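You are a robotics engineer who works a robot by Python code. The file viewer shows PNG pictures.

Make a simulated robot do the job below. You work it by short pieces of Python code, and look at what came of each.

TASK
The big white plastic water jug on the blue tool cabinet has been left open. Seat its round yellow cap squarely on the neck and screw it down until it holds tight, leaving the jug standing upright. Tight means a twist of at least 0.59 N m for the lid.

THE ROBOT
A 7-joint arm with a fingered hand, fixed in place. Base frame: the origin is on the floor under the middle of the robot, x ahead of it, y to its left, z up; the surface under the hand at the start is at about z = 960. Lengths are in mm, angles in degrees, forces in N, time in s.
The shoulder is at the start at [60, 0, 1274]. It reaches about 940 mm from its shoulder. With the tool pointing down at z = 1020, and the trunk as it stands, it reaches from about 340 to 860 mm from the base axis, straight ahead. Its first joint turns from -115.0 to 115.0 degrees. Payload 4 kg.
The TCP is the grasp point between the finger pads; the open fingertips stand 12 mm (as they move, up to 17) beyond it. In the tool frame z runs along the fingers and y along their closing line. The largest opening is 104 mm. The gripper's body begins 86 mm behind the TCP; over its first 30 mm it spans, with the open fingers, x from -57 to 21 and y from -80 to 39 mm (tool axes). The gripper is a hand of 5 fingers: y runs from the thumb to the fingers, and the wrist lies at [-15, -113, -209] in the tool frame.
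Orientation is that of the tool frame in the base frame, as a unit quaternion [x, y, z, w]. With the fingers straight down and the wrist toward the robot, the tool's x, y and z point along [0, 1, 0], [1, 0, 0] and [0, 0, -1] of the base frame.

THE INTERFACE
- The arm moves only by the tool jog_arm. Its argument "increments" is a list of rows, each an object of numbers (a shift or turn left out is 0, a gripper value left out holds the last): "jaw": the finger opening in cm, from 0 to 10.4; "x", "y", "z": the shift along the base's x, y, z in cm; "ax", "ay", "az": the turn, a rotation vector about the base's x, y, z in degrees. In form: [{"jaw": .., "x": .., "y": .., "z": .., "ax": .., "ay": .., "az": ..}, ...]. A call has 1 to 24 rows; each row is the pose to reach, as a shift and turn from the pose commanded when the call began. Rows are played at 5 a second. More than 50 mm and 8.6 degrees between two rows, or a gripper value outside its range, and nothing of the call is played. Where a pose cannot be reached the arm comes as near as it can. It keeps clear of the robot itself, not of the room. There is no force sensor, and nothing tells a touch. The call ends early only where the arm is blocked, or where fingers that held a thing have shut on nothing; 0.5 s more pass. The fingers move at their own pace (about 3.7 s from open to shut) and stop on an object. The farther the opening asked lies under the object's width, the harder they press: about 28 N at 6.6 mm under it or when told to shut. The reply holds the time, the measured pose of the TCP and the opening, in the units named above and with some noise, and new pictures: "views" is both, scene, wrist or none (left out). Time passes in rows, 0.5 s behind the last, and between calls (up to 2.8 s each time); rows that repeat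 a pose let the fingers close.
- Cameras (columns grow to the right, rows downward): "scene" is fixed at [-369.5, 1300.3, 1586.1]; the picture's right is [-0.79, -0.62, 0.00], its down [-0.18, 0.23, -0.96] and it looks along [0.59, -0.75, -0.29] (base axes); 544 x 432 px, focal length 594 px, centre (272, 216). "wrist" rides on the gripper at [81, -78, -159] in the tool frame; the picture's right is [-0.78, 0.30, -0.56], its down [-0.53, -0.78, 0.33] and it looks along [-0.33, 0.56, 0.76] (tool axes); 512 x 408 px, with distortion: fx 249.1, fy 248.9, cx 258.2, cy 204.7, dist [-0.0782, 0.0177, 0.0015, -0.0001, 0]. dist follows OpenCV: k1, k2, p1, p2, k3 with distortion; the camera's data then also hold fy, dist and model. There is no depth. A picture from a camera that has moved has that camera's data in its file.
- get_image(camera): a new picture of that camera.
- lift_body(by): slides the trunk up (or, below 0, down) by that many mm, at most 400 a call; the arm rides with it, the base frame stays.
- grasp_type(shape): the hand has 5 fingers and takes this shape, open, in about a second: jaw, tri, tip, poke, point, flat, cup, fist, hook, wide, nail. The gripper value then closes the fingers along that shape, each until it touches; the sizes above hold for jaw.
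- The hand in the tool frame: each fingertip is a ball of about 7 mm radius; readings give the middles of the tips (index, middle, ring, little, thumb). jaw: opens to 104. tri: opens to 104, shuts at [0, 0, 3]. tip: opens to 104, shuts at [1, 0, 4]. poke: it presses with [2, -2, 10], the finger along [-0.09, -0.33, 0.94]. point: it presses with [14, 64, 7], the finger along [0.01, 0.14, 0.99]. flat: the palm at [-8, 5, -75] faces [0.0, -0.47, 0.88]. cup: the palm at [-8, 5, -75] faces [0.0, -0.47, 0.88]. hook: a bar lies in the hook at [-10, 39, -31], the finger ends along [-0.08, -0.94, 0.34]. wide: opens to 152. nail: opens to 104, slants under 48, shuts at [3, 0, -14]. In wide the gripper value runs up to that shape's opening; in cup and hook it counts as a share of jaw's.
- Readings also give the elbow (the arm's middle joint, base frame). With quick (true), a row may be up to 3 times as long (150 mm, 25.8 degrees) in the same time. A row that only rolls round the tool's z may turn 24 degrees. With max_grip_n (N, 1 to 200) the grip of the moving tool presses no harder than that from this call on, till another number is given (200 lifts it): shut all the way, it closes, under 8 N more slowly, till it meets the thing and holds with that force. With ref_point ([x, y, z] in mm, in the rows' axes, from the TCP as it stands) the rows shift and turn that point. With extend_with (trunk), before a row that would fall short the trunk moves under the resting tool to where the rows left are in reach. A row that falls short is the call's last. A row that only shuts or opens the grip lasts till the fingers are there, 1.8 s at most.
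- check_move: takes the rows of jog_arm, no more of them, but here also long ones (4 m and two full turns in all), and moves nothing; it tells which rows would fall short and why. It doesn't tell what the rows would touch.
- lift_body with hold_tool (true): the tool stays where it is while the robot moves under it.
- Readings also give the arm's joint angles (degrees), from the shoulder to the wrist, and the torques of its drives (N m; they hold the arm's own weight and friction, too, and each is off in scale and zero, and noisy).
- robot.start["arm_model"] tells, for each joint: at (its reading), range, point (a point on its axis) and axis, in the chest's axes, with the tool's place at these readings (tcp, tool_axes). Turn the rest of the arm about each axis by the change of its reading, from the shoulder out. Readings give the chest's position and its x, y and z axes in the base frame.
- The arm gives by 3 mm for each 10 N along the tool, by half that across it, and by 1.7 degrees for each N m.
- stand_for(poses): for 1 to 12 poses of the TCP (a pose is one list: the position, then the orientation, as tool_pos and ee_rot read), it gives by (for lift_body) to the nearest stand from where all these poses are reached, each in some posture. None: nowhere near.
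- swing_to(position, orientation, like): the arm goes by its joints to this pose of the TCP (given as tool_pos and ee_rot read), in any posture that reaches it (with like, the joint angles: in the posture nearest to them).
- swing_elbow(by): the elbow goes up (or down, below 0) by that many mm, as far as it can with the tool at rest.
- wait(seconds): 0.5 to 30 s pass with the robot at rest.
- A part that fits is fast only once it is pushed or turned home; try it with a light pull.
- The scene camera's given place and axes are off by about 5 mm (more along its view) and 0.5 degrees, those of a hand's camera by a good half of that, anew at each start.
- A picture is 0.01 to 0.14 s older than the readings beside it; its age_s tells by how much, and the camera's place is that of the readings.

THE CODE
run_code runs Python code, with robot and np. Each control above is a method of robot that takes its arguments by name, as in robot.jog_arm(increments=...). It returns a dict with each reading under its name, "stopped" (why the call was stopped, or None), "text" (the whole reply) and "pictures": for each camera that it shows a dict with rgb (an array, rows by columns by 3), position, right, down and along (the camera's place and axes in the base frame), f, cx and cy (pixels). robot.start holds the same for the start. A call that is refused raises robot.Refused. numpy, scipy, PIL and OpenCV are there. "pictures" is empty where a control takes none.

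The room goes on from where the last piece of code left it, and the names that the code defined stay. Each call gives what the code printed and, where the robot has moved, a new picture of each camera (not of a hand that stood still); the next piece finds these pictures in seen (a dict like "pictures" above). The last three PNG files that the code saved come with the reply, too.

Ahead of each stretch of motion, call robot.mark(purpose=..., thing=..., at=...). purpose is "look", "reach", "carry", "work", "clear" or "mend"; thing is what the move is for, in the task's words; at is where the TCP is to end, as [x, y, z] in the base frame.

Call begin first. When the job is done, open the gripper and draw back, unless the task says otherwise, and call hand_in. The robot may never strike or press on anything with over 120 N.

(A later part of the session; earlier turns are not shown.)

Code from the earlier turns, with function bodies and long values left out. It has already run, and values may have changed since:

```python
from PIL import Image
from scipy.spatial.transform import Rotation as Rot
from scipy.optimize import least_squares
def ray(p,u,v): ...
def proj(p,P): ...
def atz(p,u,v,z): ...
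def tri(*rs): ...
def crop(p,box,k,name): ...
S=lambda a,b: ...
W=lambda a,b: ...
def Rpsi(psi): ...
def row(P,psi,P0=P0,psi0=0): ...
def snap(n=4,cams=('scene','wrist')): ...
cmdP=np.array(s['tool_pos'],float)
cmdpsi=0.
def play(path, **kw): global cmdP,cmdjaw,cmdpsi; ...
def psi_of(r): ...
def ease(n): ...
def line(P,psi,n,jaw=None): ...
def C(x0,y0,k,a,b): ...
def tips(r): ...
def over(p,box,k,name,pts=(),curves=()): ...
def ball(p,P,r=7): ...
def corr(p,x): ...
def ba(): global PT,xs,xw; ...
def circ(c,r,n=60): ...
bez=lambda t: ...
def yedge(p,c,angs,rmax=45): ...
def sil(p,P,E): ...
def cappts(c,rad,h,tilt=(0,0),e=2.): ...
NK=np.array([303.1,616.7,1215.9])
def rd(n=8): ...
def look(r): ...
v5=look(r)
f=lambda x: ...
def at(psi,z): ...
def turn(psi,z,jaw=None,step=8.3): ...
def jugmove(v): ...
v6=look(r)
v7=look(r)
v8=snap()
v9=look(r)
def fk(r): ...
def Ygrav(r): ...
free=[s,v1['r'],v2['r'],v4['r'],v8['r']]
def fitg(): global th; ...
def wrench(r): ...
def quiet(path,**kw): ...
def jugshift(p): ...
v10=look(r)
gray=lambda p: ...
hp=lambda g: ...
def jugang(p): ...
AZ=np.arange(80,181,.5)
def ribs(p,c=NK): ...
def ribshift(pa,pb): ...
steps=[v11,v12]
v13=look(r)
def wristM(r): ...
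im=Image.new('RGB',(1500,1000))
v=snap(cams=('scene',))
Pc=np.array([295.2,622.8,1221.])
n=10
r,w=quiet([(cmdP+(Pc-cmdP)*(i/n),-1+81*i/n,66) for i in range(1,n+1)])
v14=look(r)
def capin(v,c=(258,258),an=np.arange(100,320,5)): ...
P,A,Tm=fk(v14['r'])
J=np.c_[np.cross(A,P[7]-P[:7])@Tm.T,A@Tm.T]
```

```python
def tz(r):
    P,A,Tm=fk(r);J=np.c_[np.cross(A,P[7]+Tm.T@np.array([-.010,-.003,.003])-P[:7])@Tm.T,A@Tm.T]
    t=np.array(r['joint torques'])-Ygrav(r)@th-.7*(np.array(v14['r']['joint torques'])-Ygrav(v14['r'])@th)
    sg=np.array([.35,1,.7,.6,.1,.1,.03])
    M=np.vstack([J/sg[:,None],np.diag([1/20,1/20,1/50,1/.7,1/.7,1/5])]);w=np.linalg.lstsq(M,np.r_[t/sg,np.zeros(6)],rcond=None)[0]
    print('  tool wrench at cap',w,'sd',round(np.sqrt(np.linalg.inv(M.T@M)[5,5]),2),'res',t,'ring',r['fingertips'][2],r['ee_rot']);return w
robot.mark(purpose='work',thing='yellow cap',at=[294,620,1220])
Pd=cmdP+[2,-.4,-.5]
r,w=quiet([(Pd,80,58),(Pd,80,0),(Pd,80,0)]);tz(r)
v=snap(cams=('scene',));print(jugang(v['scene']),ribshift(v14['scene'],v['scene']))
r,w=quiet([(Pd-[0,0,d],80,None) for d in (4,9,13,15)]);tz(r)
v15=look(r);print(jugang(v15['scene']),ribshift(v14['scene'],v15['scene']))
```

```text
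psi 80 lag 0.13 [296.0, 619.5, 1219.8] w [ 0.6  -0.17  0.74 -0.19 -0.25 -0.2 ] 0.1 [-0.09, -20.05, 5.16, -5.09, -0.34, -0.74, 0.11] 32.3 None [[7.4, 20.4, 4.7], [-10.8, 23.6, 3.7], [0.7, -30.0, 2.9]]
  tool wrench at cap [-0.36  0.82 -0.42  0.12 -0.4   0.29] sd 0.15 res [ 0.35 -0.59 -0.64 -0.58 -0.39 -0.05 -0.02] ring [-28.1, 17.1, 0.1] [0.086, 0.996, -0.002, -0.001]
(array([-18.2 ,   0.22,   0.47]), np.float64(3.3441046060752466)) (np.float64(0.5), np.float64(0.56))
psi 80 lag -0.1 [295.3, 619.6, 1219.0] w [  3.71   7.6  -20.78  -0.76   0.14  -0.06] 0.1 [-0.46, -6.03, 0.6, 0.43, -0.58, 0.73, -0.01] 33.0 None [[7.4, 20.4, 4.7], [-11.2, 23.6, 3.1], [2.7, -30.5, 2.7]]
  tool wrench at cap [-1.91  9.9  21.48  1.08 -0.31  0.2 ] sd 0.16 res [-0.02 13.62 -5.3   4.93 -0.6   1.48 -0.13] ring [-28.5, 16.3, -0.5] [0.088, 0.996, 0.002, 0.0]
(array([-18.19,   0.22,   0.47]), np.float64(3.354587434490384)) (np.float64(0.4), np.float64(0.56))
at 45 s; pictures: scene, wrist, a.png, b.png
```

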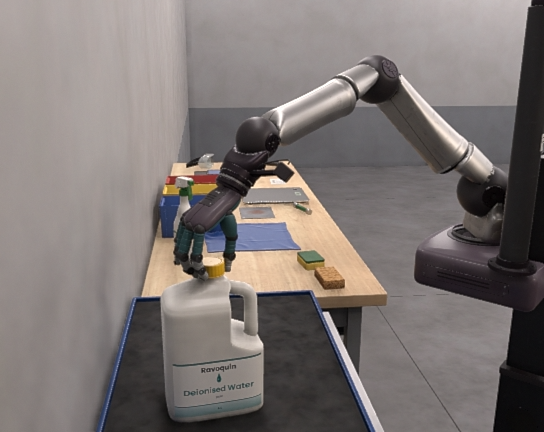

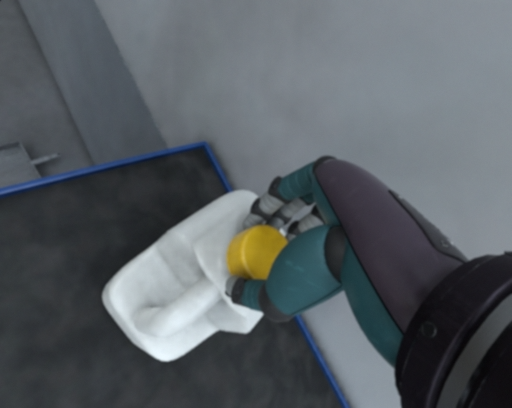

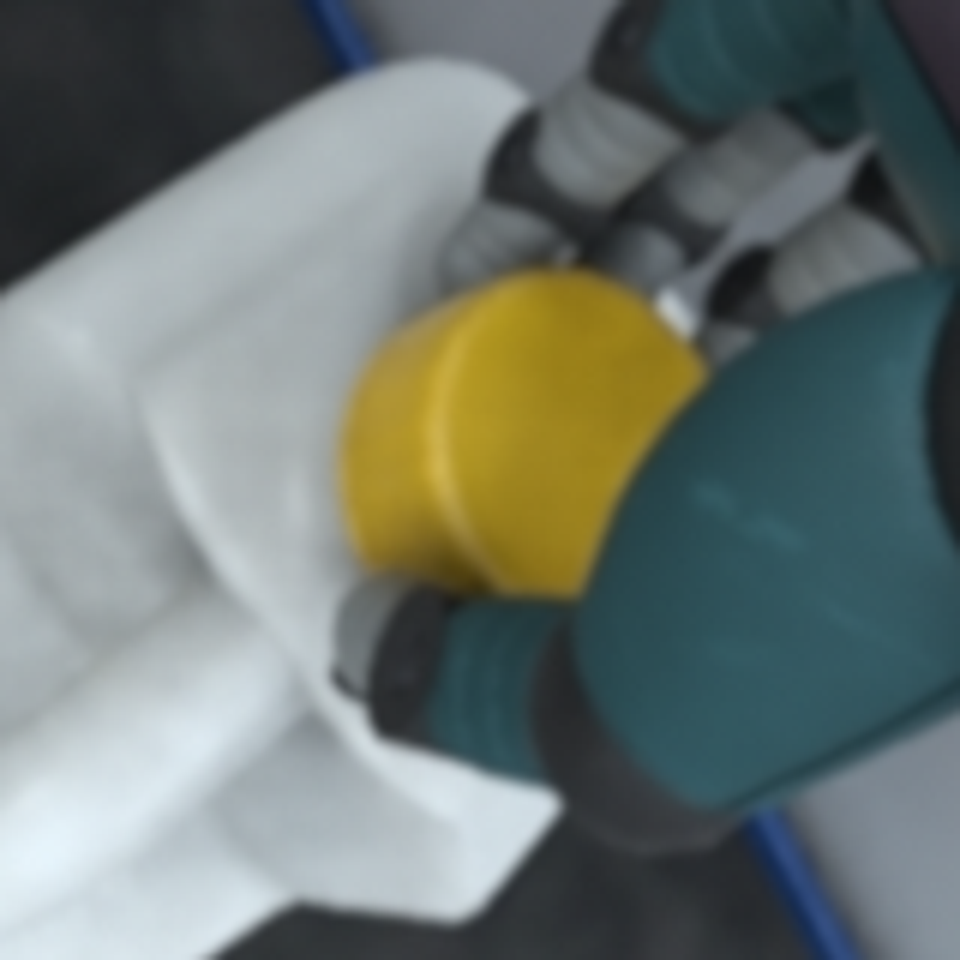

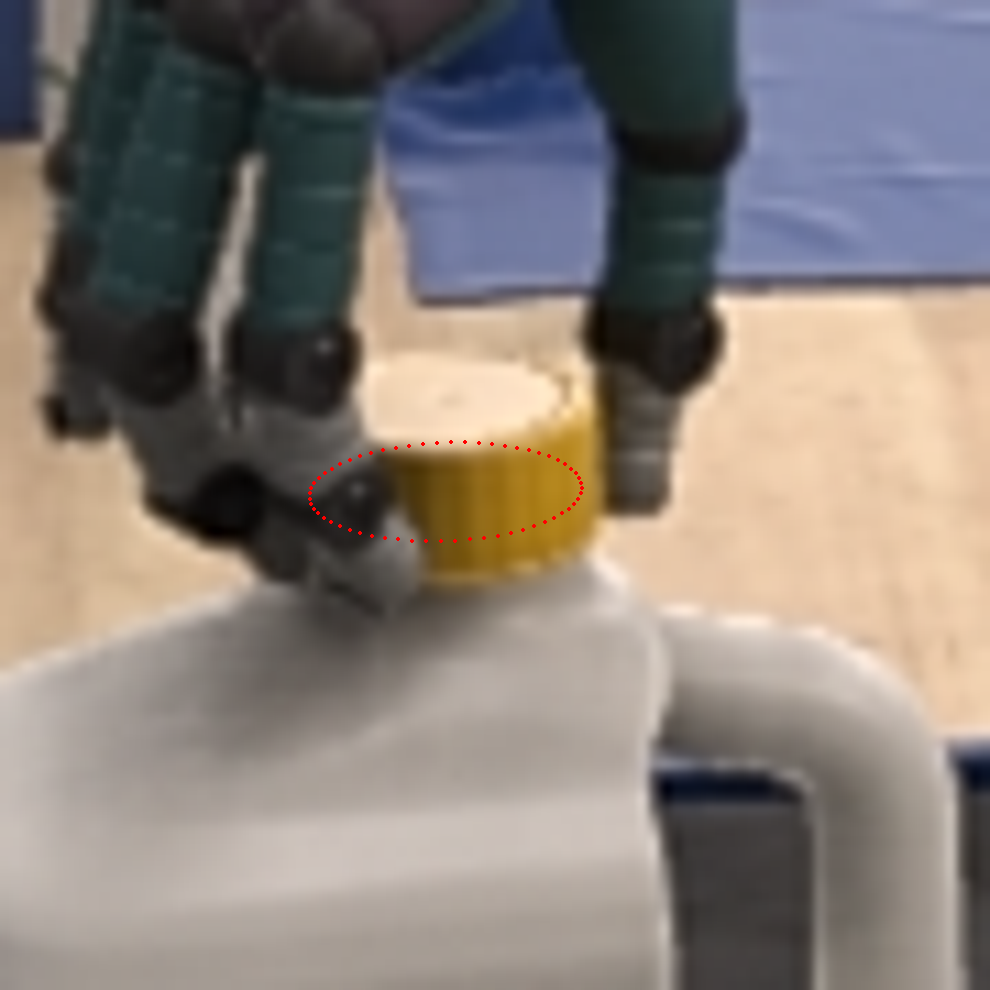

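```python
def ribshift(pa,pb,lo=125,hi=170):
    a,b=ribs(pa,NK+[.5,-.5,0]),ribs(pb,NK+[.5,-.5,0]);sel=(AZ>lo)&(AZ<hi);ds=np.arange(-8,5,.1)
    cs=[np.corrcoef(a[sel],np.interp(AZ[sel]+d,AZ,b))[0,1] for d in ds];i=np.argmax(cs);return float(round(ds[i],1)),float(round(cs[i],2))
CT=np.array([-10.,8,0]);AX=cmdP[:2]+Rpsi(80).apply(CT+[0,-1,0])[:2]
prev=v15;steps2=[v15]
for psi in (75,71,67,63):
    r,w=quiet(turn(psi,1205.5,step=2.6));w=tz(r);v=snap(cams=('scene',));v['r']=r;steps2.append(v)
    ja=jugang(v['scene'])[0];print('  jug',ja,'cap',ribshift(prev['scene'],v['scene']));prev=v
    if ja[0]<-18.7 or r['stopped'] or r['fingertips'][4][0]<-14 or w[5]>1.0: break
v16=look(r)
```

```text
psi 75.0 lag 0.3 [295.8, 621.7, 1218.5] w [  2.44   6.72 -19.82  -0.52   0.07  -0.25] 0.1 [-1.03, -7.32, 0.4, 0.65, -0.24, 0.57, 0.15] 32.1 None [[6.7, 18.9, 4.0], [-10.7, 24.0, 4.1], [-1.3, -31.3, 3.0]]
  tool wrench at cap [ 0.1   8.47 20.45  0.74 -0.41  0.38] sd 0.15 res [-0.59 12.22 -5.13  5.37 -0.17  1.34  0.03] ring [-28.0, 17.7, 0.1] [0.128, 0.992, 0.006, 0.001]
  jug [-18.19   0.22   0.48] cap (-0.3, 1.0)
psi 71.0 lag 0.25 [294.2, 622.2, 1218.3] w [  2.18   5.69 -18.44  -0.51   0.19  -0.26] 0.1 [-0.89, -7.7, 0.59, 0.44, -0.02, 0.65, 0.22] 31.8 None [[6.9, 17.6, 4.9], [-10.7, 24.0, 4.1], [-4.3, -31.0, 2.8]]
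  tool wrench at cap [ 0.55  7.41 18.99  0.74 -0.3   0.36] sd 0.14 res [-0.45 11.81 -4.58  5.27  0.11  1.36  0.1 ] ring [-27.6, 18.4, -0.4] [0.163, 0.987, 0.003, 0.002]
  jug [-18.19   0.23   0.48] cap (-0.2, 1.0)
psi 67.0 lag 0.27 [293.5, 622.7, 1216.7] w [  2.05   5.56 -18.5   -0.53   0.28  -0.23] 0.1 [-0.95, -7.27, 0.66, 0.54, 0.16, 0.69, 0.24] 31.5 None [[6.9, 17.1, 3.7], [-10.0, 24.5, 3.8], [-7.2, -31.0, 1.6]]
  tool wrench at cap [ 1.05  7.08 19.03  0.79 -0.24  0.31] sd 0.14 res [-0.51 12.24 -4.19  5.5   0.35  1.38  0.12] ring [-27.9, 19.1, -0.1] [0.197, 0.98, 0.004, 0.002]
  jug [-18.2    0.22   0.49] cap (-0.2, 1.0)
psi 63.0 lag 0.76 [293.0, 622.9, 1217.9] w [  3.03   5.77 -18.11  -0.48   0.23  -0.35] 0.1 [-0.27, -7.6, 0.2, 0.1, 0.02, 0.58, 0.28] 31.2 None [[7.1, 16.0, 2.8], [-10.0, 24.5, 3.8], [-9.0, -31.0, 2.2]]
  tool wrench at cap [ 0.72  7.34 18.61  0.67 -0.31  0.44] sd 0.14 res [ 0.17 11.96 -4.35  5.16  0.28  1.25  0.16] ring [-28.3, 19.6, -0.2] [0.227, 0.974, 0.005, 0.003]
  jug [-18.2    0.23   0.48] cap (0.1, 1.0)
at 49 s; pictures: scene, wrist, a.png, b.png
```

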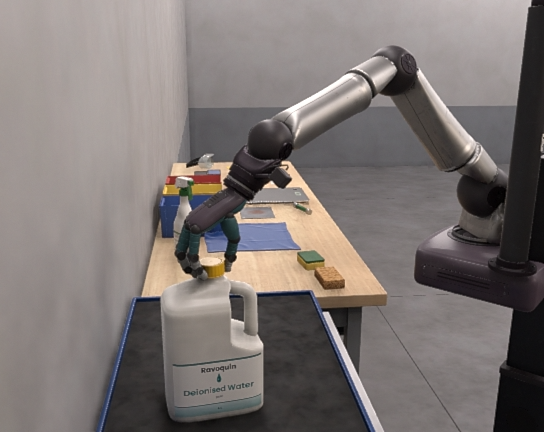

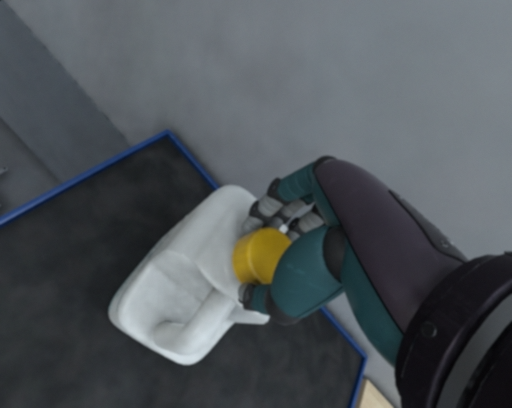

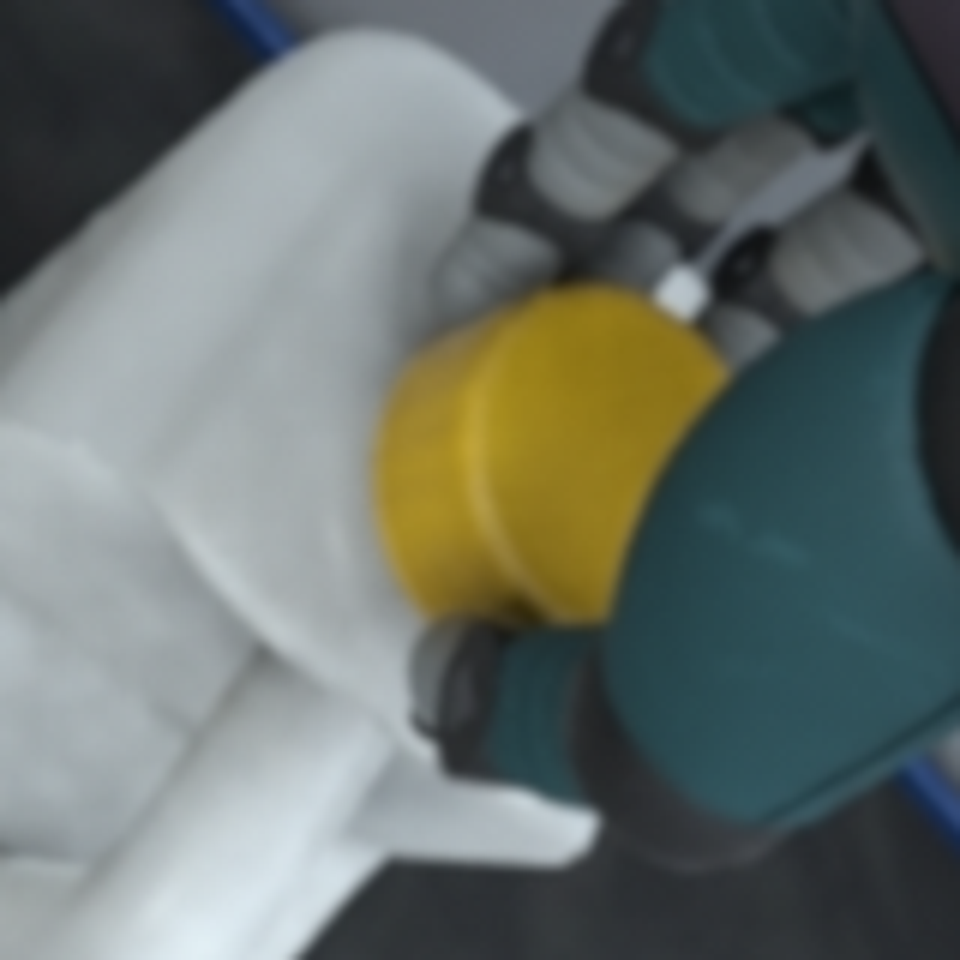

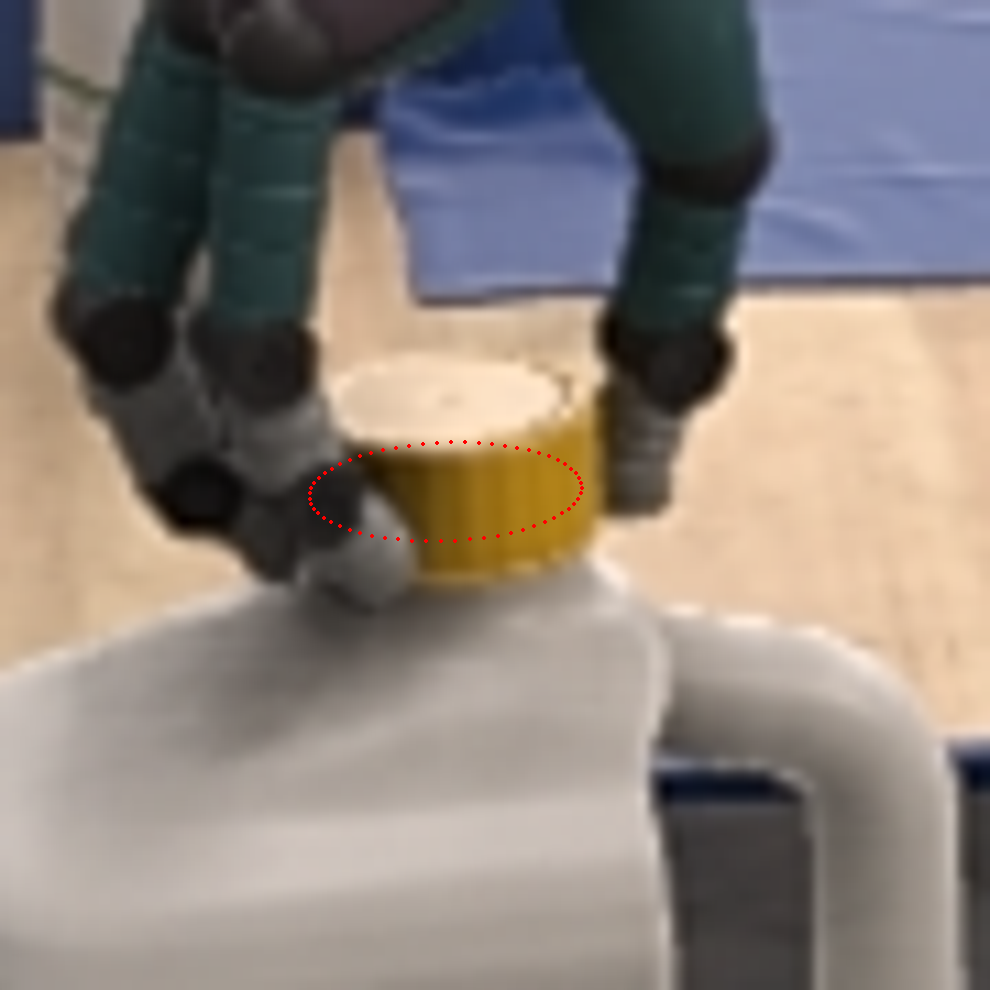

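```python
CT=np.array([-13.,-6,0]);AX=cmdP[:2]+Rpsi(cmdpsi).apply(CT+[0,-1,0])[:2]
for psi,z in ((59,1202),(55,1201),(51,1201)):
    r,w=quiet(turn(psi,z,step=2.1));w=tz(r);v=snap(cams=('scene',));v['r']=r;steps2.append(v)
    ja=jugang(v['scene'])[0];print('  jug',ja,'cap',ribshift(prev['scene'],v['scene']));prev=v
    if ja[0]<-18.6 or r['stopped'] or r['fingertips'][4][0]<-20 or w[5]>.95 or r['tool_pos'][2]<1214.5: break
v17=look(r)
```

```text
psi 59.0 lag 0.99 [293.1, 624.1, 1217.2] w [  5.15   6.63 -23.19  -0.87   0.81  -0.26] 0.1 [0.6, -2.84, -1.48, 1.48, 0.46, 1.36, 0.29] 31.2 None [[8.0, 15.8, 3.2], [-10.6, 25.1, 3.5], [-10.9, -30.4, 1.9]]
  tool wrench at cap [ 0.01  9.42 23.84  1.53 -0.04  0.3 ] sd 0.14 res [ 1.04 16.79 -5.69  6.64  0.81  2.    0.18] ring [-27.6, 20.6, 0.1] [0.259, 0.966, 0.008, 0.005]
  jug [-18.22   0.22   0.47] cap (-0.1, 0.99)
psi 55.0 lag 1.17 [292.2, 625.5, 1216.3] w [  6.02   6.38 -23.53  -0.92   0.62  -0.48] 0.1 [1.4, -2.54, -2.03, 1.54, 0.26, 1.57, 0.31] 31.3 None [[7.0, 13.5, 3.4], [-10.6, 25.1, 3.5], [-13.2, -30.8, 0.9]]
  tool wrench at cap [-0.2   9.63 24.13  1.44 -0.37  0.58] sd 0.14 res [ 1.84 17.17 -6.01  6.73  0.64  2.15  0.19] ring [-27.2, 22.3, 0.2] [0.291, 0.957, 0.006, 0.003]
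  jug [-18.22   0.22   0.47] cap (-0.2, 1.0)
psi 51.0 lag 1.19 [292.4, 626.1, 1216.7] w [  7.85   4.88 -23.43  -0.81   0.9   -0.28] 0.1 [3.16, -2.39, -2.4, 1.66, 0.27, 1.69, 0.23] 30.7 None [[7.2, 12.2, 1.7], [-10.6, 25.1, 3.5], [-15.7, -31.2, 0.1]]
  tool wrench at cap [-2.64  9.33 23.97  1.51 -0.01  0.31] sd 0.15 res [ 3.59 17.44 -6.1   6.93  0.71  2.24  0.1 ] ring [-27.2, 22.3, 0.2] [0.324, 0.946, 0.007, 0.003]
  jug [-18.24   0.23   0.46] cap (-0.2, 0.99)
at 52 s; pictures: scene, wrist, a.png, b.png
```

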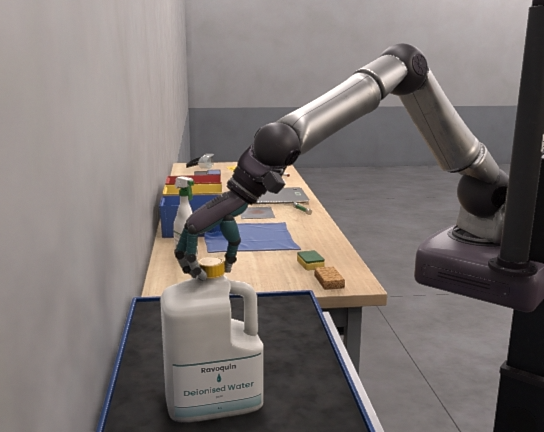

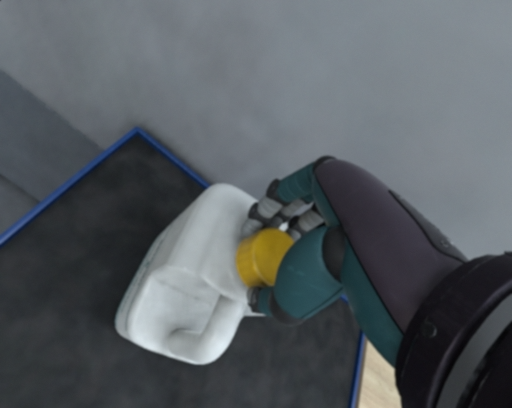

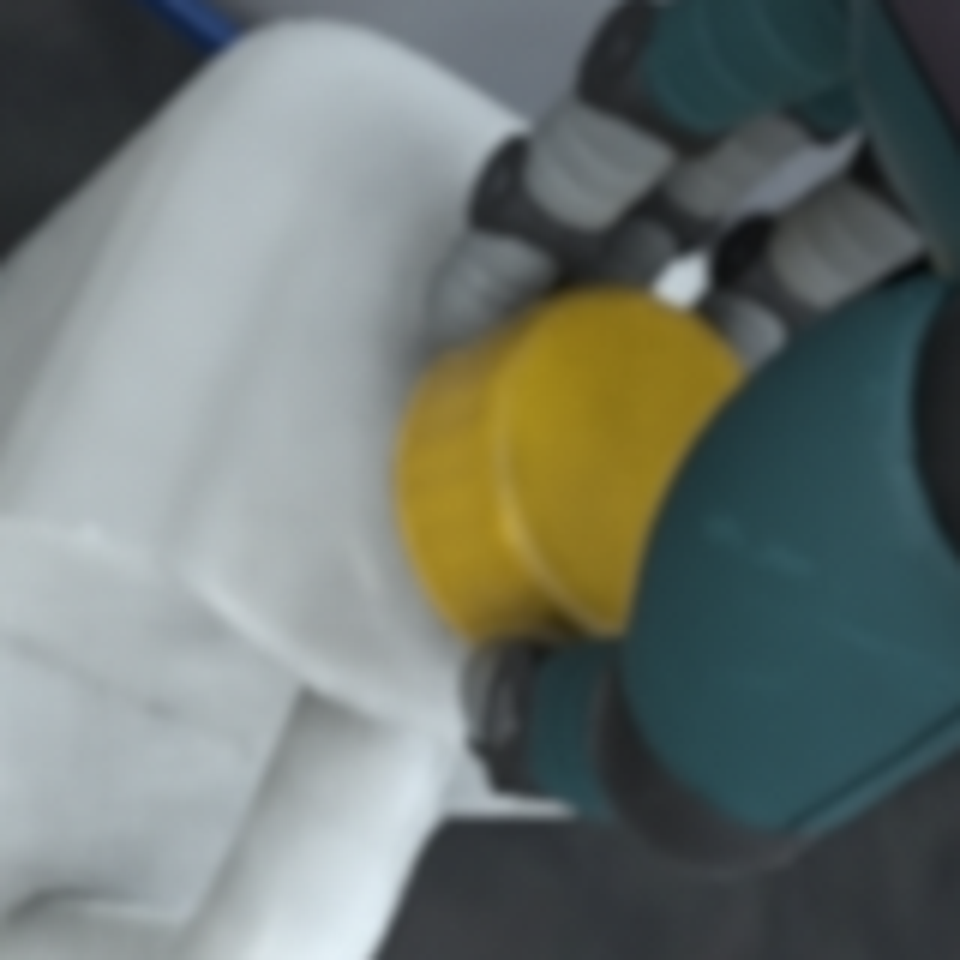

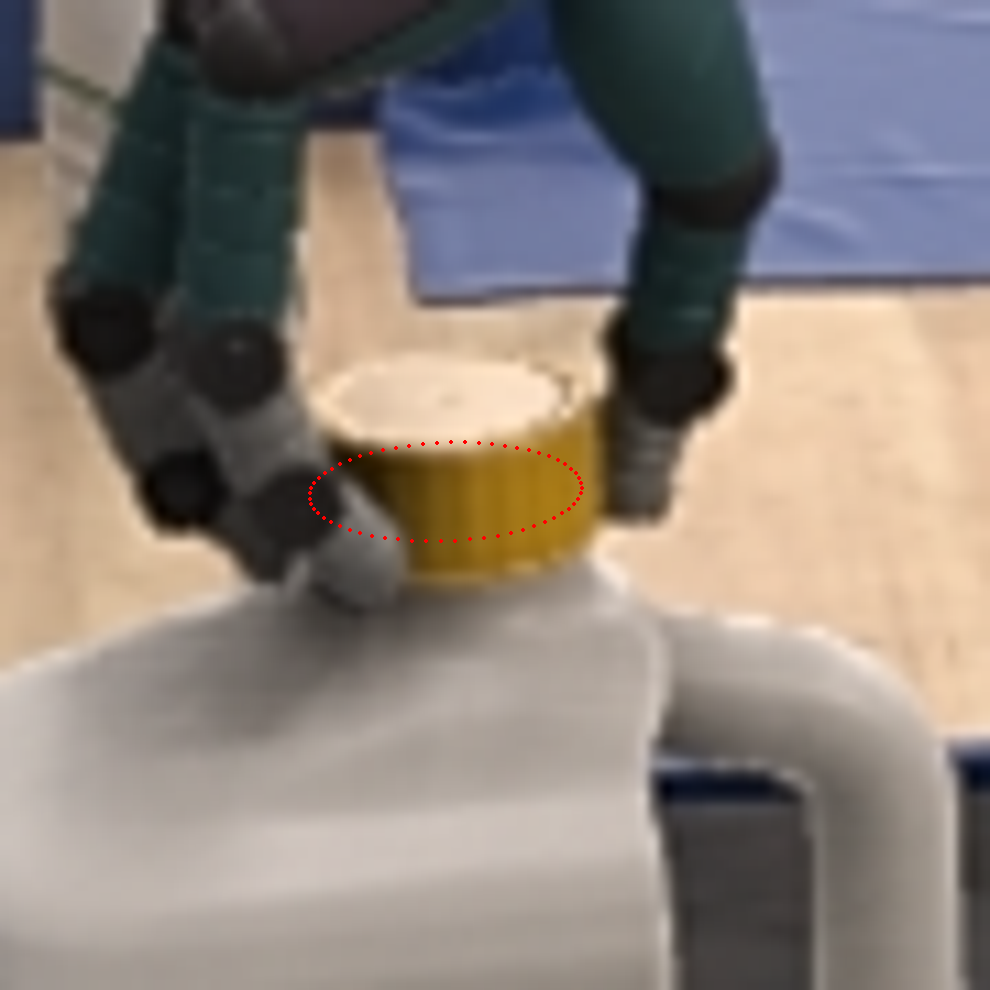

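```python
def Rt(psi,al): return Rpsi(psi)*Rot.from_euler('y',al,degrees=True)
print(Rt(0,30).as_matrix())
cmdR=Rpsi(cmdpsi)
def rows2(path):
    out=[]
    for P,R,j in path:
        d=(np.array(P)-cmdP)/10;a=np.degrees((R*cmdR.inv()).as_rotvec())
        q=dict(zip(('x','y','z','ax','ay','az'),map(float,np.r_[d,a])))
        if j is not None:q['jaw']=j/10
        out.append(q)
    return out
def play2(path,**kw):
    global cmdP,cmdR
    r=robot.jog_arm(increments=rows2(path),**kw);cmdP=np.array(path[-1][0],float);cmdR=path[-1][1]
    print('cmd',cmdP,'at',r['tool_pos'],'err',np.degrees((Rot.from_quat(r['ee_rot'])*cmdR.inv()).as_rotvec()),r['stopped'],r['grip_width'],r['fingertips'],r['joint torques'])
    return r
CAP=np.array([303.9,615.3]);OFF=np.array([-1.3,-2.3,.3])
def pose(psi,z,h=-8.5,y=-3): return np.r_[CAP,z]-Rpsi(psi).apply([h,y,0])-OFF
P77=np.r_[(Pd[:2]+Rpsi(80).apply([-10,8,0])[:2]-Rpsi(77).apply([-10,8,0])[:2]),1207]
path=[(cmdP+(P77-cmdP)*t,Rpsi(51+26*t),None) for t in (.2,.5,.8,1)]
path+=[(P77+[0,0,9],Rpsi(77),66),(P77+[0,0,12],Rpsi(77),66),(P77+[0,0,12],Rpsi(77),66)]
Pe=pose(50,1226.7);Ps=P77+[0,0,12]
path+=[(Ps+(Pe-Ps)*t+[0,0,2*np.sin(np.pi*t)],Rt(77-27*t,30*t),66) for t in (.12,.3,.5,.7,.88,1)]
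ck=robot.check_move(increments=rows2(path+[(pose(25,1205),Rt(25,30),None)]))['text'];print(ck)
assert 'fall short' not in ck
robot.mark(purpose='reach',thing='yellow cap',at=[float(a) for a in Pe+OFF])
r=play2(path);print(r['text'])
v18=look(r);print(jugang(v18['scene']),ribshift(v17['scene'],v18['scene']))
```

```text
[[ 0.    1.    0.  ]
 [ 0.87  0.    0.5 ]
 [ 0.5   0.   -0.87]]
every row is in reach
fingertips at the last pose, as now bent (base frame): [[312.0, 637.0, 1207.0], [329.0, 629.0, 1196.0], [333.0, 612.0, 1191.0], [356.0, 602.0, 1194.0], [281.0, 599.0, 1196.0]]
cmd [ 300.62  625.36 1226.4 ] at [300.7, 622.8, 1227.2] err [-0.09  0.38 -0.12] None 65.7 [[5.2, 40.4, 4.5], [-11.1, 39.7, 4.2], [-26.9, 40.5, -0.2], [-43.2, 42.0, -12.1], [0.8, -40.3, 3.3]] [-0.97, -18.77, 5.23, -4.18, 0.15, -0.88, 0.13]
time_s: 54.8
tool_pos: [300.7, 622.8, 1227.2]
ee_rot: [0.332, 0.907, 0.087, -0.246]
grip_width: 65.7
shape: jaw
fingertips: [[5.2, 40.4, 4.5], [-11.1, 39.7, 4.2], [-26.9, 40.5, -0.2], [-43.2, 42.0, -12.1], [0.8, -40.3, 3.3]]
joint angles: [-35.5, 42.8, 40.5, 79.3, -19.4, 22.3, 32.5]
joint torques: [-0.97, -18.77, 5.23, -4.18, 0.15, -0.88, 0.13]
elbow: [252.2, 137.2, 1529.5]
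joints allow a turn about the tool's z of: [100.0, -110.0]
trunk travel left (down, up): [-854.0, 136.0]
chest position: [2.0, 3.0, 1274.6]
chest axes: [[1.0, 0.0, -0.0011], [0.0, 1.0, -0.0022], [0.0011, 0.0022, 1.0]]
(array([-18.23,   0.24,   0.47]), np.float64(3.351152768041675)) (0.1, 0.97)
at 55 s; pictures: scene, wrist, a.png, b.png
```

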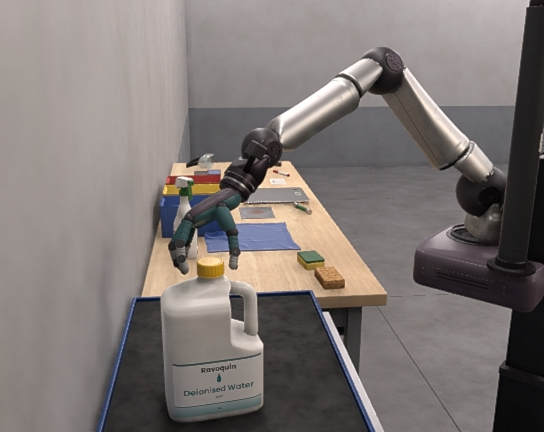

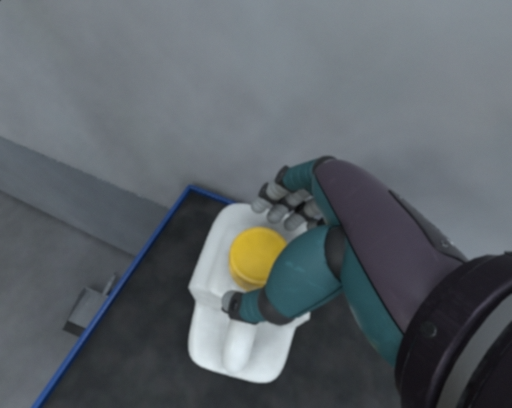

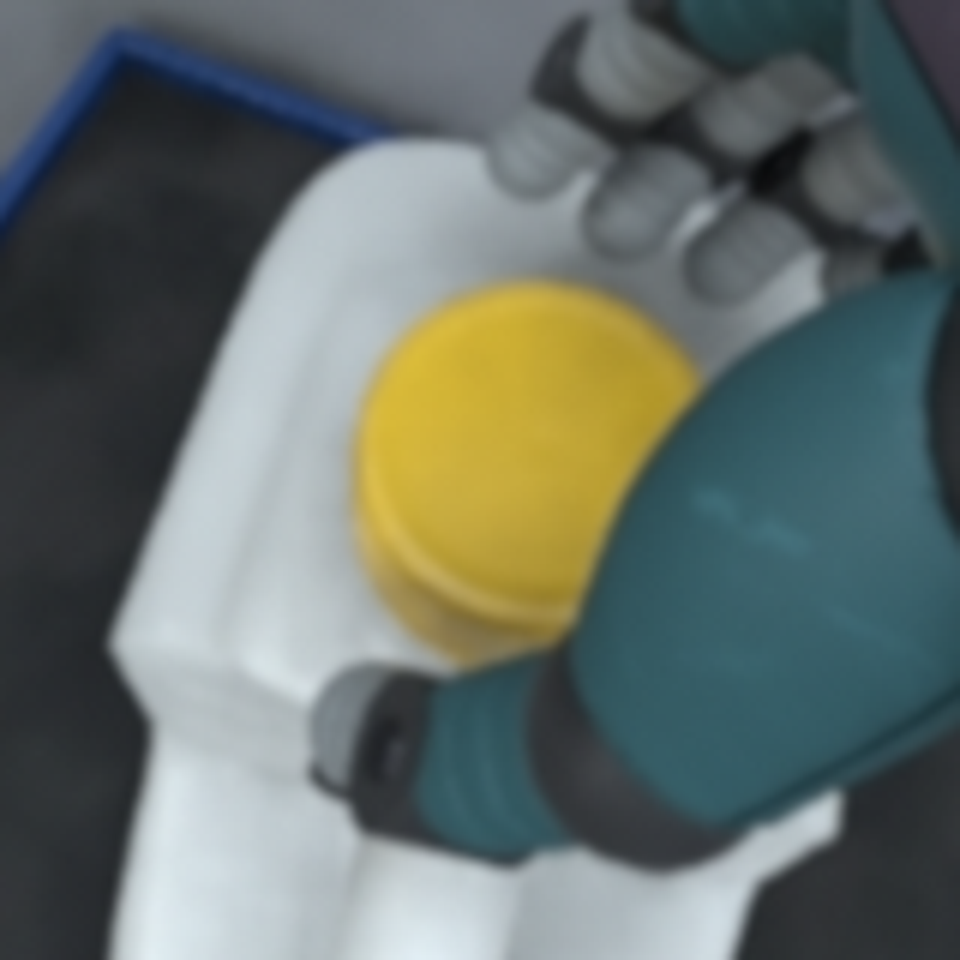

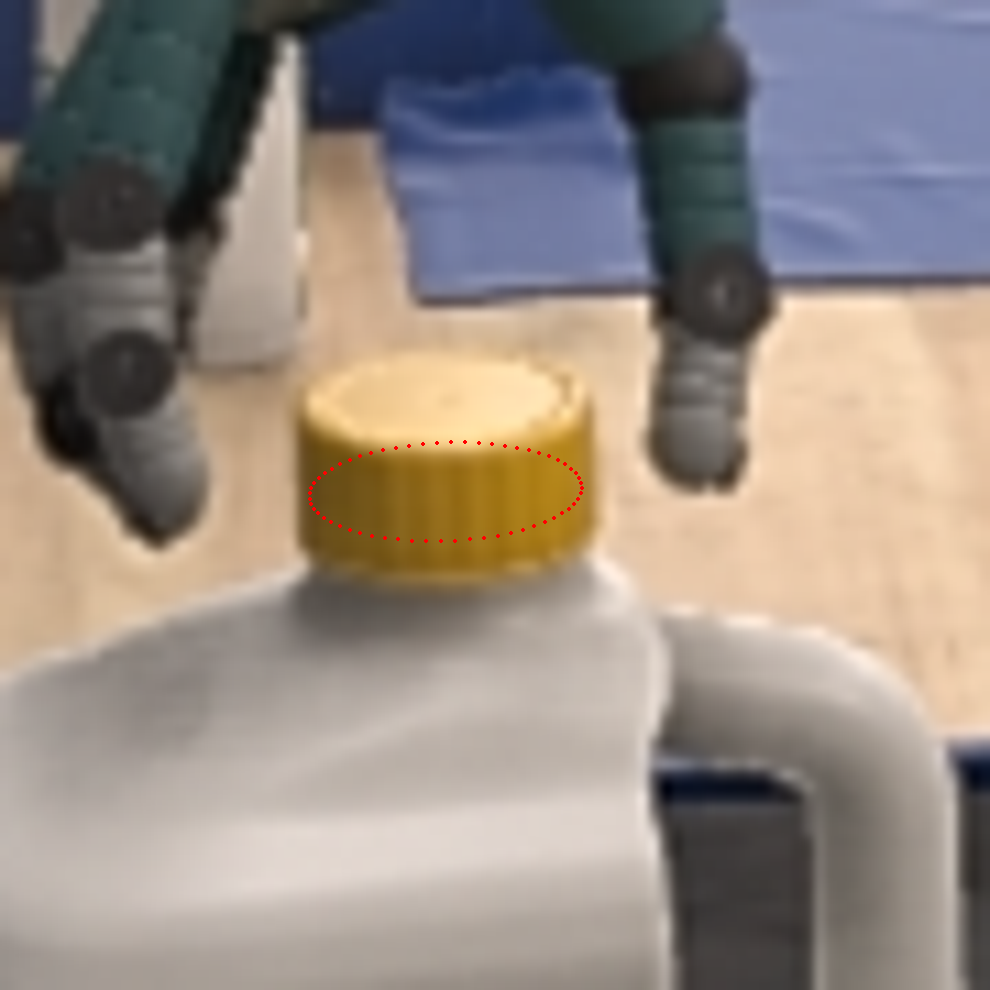

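```python
print(capin(v18),tips(v18['r']))
free.append(v18['r']);fitg();base=v18['r']
def tz(r):
    P,A,Tm=fk(r);c=P[7]+(np.r_[CAP,1220]-r['tool_pos'])/1000;B=Rpsi(50).as_matrix()
    J=np.c_[np.cross(A,c-P[:7])@B,A@B]
    t=np.array(r['joint torques'])-Ygrav(r)@th-.7*(np.array(base['joint torques'])-Ygrav(base)@th)
    sg=np.array([.4,1,.7,.6,.12,.12,.03]);out=[]
    for pr in (.7,.15):
        M=np.vstack([J/sg[:,None],np.diag([1/20,1/20,1/50,1/pr,1/pr,1/5])]);w=np.linalg.lstsq(M,np.r_[t/sg,np.zeros(6)],rcond=None)[0]
        print('  wrench',w,'sd',round(np.sqrt(np.linalg.inv(M.T@M)[5,5]),2));out.append(w)
    print('  res',t);return np.mean(out,0)
def check(r):
    global prev
    w=tz(r);v=snap(cams=('scene',));v['r']=r;steps3.append(v);ja=jugang(v['scene'])[0]
    print('  jug',ja,'cap',ribshift(prev['scene'],v['scene'],115,165),ribshift(v18['scene'],v['scene'],115,165));prev=v;return w,ja
steps3=[];prev=v18
robot.mark(purpose='work',thing='yellow cap',at=[300,623,1225])
Pg=cmdP+[-.5,.3,-1.2]
r=play2([(Pg,cmdR,58),(Pg,cmdR,0),(Pg,cmdR,0)]);check(r)
assert r['grip_width']>25
PV=Pg+Rpsi(50).apply([-8,0,0])
def tw(psi,dz): return (PV-Rpsi(psi).apply([-8,0,0])-[0,0,dz]+Rpsi(50).apply([0,-.12*dz,0]),Rt(psi,30),None)
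r=play2([tw(50,4),tw(50,9),tw(49,14),tw(47.5,16),tw(46,16)]);check(r)
v19=look(r)
```

```text
(array([304.51, 615.19]), array([-5.2 , -3.38, -6.6 ]), np.float64(0.4512257465812141)) [[ 321.56  658.04 1225.71]
 [ 331.97  648.3  1217.76]
 [ 344.6   638.67 1213.6 ]
 [ 360.92  626.89 1215.67]
 [ 272.92  593.49 1224.97]]
[18.97  6.76  0.06  1.02  1.29 -0.59 -0.49  1.76  2.    0.01  0.18  0.1 ] 1.515505372138166
cmd [ 300.12  625.66 1225.2 ] at [298.3, 623.3, 1225.6] err [ 0.06  0.06 -0.06] None 29.7 [[6.0, 18.5, 3.2], [-10.8, 23.6, 4.4], [-27.0, 19.8, 0.2], [-42.0, 16.5, -12.1], [1.6, -29.2, 3.0]] [-0.12, -19.44, 4.87, -4.29, 0.01, -0.75, 0.15]
  wrench [-1.29 -1.72 -1.   -0.1  -0.17  0.28] sd 0.35
  wrench [-1.49 -1.23 -0.81 -0.01 -0.04  0.12] sd 0.15
  res [ 0.74 -0.67 -0.37  0.01 -0.13  0.18  0.02]
  jug [-18.24   0.23   0.47] cap (-0.1, 1.0) (-0.1, 1.0)
cmd [ 299.26  624.61 1209.2 ] at [298.0, 623.4, 1223.0] err [ 0.77 -0.5   0.73] None 29.2 [[6.0, 18.5, 3.2], [-10.8, 23.6, 4.4], [-27.5, 20.8, 0.3], [-42.0, 16.5, -12.1], [1.6, -29.2, 3.0]] [-0.51, -3.77, -2.01, 2.5, -1.01, 2.43, -0.06]
  wrench [ 4.03 10.21 24.8   1.02 -1.44  1.02] sd 0.38
  wrench [ 0.8   4.98 25.8   0.08 -0.24  0.59] sd 0.15
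  res [ 0.35 14.93 -6.77  6.96 -1.1   3.39 -0.19]
  jug [-18.22   0.24   0.48] cap (-0.1, 1.0) (-0.2, 1.0)
at 58 s; pictures: scene, wrist, a.png, b.png
```

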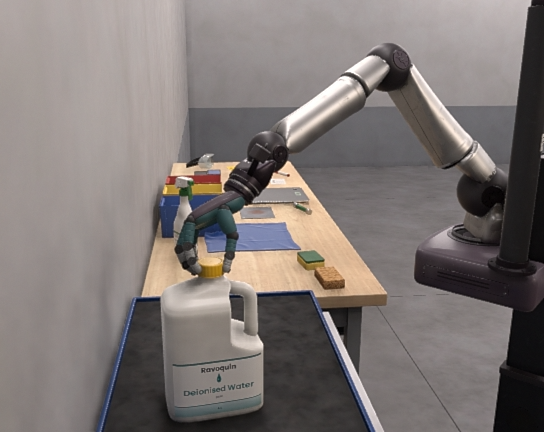

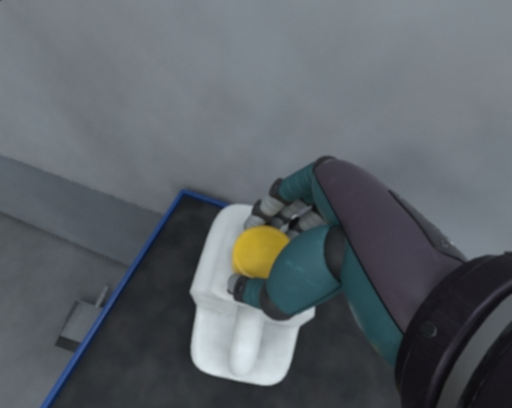

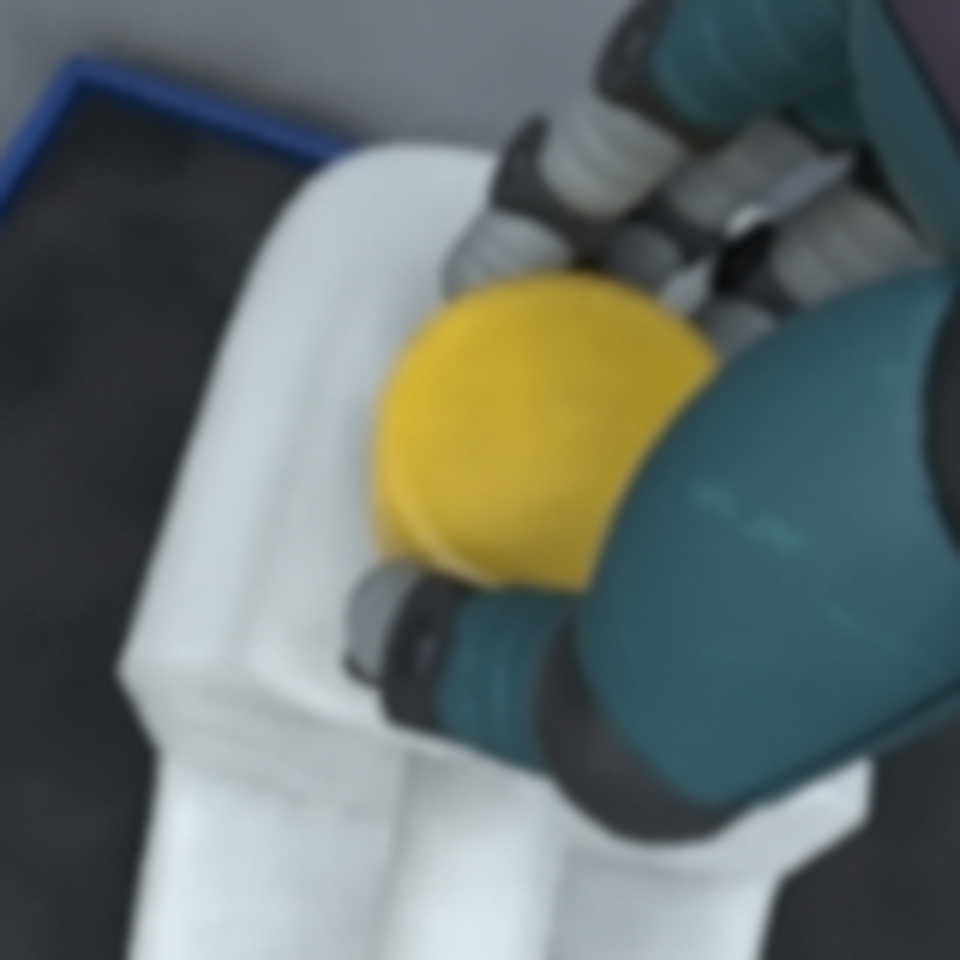

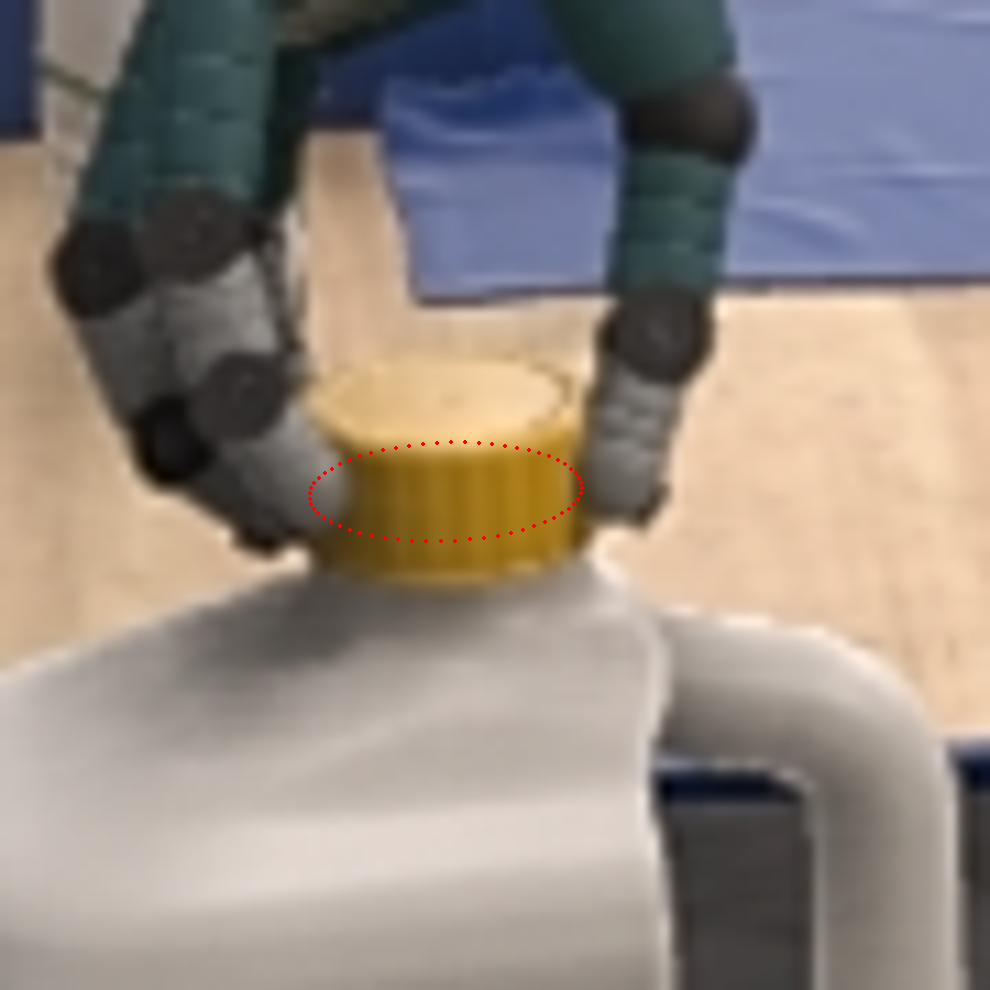

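```python
for psi in (43,40,37):
    r=play2([tw(psi+1.5,17),tw(psi,17.5)]);w,ja=check(r)
    if ja[0]<-18.8 or r['stopped'] or r['fingertips'][4][0]<-6 or r['tool_pos'][2]<1219.5: break
v20=look(r)
```

```text
cmd [ 299.44  624.76 1207.7 ] at [298.2, 624.7, 1223.7] err [ 0.66 -0.43  0.83] None 28.8 [[5.7, 18.5, 4.5], [-10.8, 23.6, 4.4], [-27.9, 22.7, 0.9], [-42.0, 16.5, -12.1], [-1.1, -28.8, 3.0]] [-0.42, -1.98, -2.14, 3.64, -0.96, 2.59, -0.05]
  wrench [ 4.39 10.29 27.53  0.69 -1.4   1.28] sd 0.38
  wrench [ 1.26  6.23 28.21  0.05 -0.23  0.64] sd 0.15
  res [ 0.44 16.65 -6.46  8.22 -1.02  3.56 -0.18]
  jug [-18.23   0.23   0.48] cap (0.1, 1.0) (-0.1, 1.0)
cmd [ 299.75  625.04 1207.7 ] at [297.9, 625.2, 1223.8] err [ 0.99 -0.4   1.13] None 28.9 [[5.7, 18.5, 4.5], [-11.0, 24.4, 4.2], [-28.1, 22.2, 0.1], [-42.0, 16.5, -12.1], [-2.0, -28.1, 3.1]] [0.58, -0.84, -2.72, 3.12, -0.76, 2.83, -0.08]
  wrench [ 2.75 12.63 27.37  1.23 -1.1   0.78] sd 0.39
  wrench [-0.31  6.18 27.84  0.12 -0.17  0.57] sd 0.15
  res [ 1.43 17.69 -6.63  7.79 -0.79  3.8  -0.21]
  jug [-18.22   0.25   0.49] cap (-0.1, 1.0) (-0.2, 0.99)
cmd [ 300.08  625.3  1207.7 ] at [296.5, 626.1, 1224.2] err [ 0.84 -0.31  1.47] None 28.9 [[5.7, 18.5, 4.5], [-11.0, 24.4, 4.2], [-28.1, 22.2, 0.1], [-42.0, 16.5, -12.1], [-3.3, -27.7, 2.1]] [1.0, -1.89, -2.89, 3.24, -0.87, 2.68, -0.04]
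  wrench [ 2.36 10.51 26.2   0.57 -1.43  1.46] sd 0.39
  wrench [-1.09  6.26 26.42  0.05 -0.23  0.64] sd 0.15
  res [ 1.85 16.61 -6.35  8.   -0.88  3.64 -0.17]
  jug [-18.21   0.27   0.51] cap (-0.1, 1.0) (-0.3, 0.99)
at 61 s; pictures: scene, wrist, a.png, b.png
```

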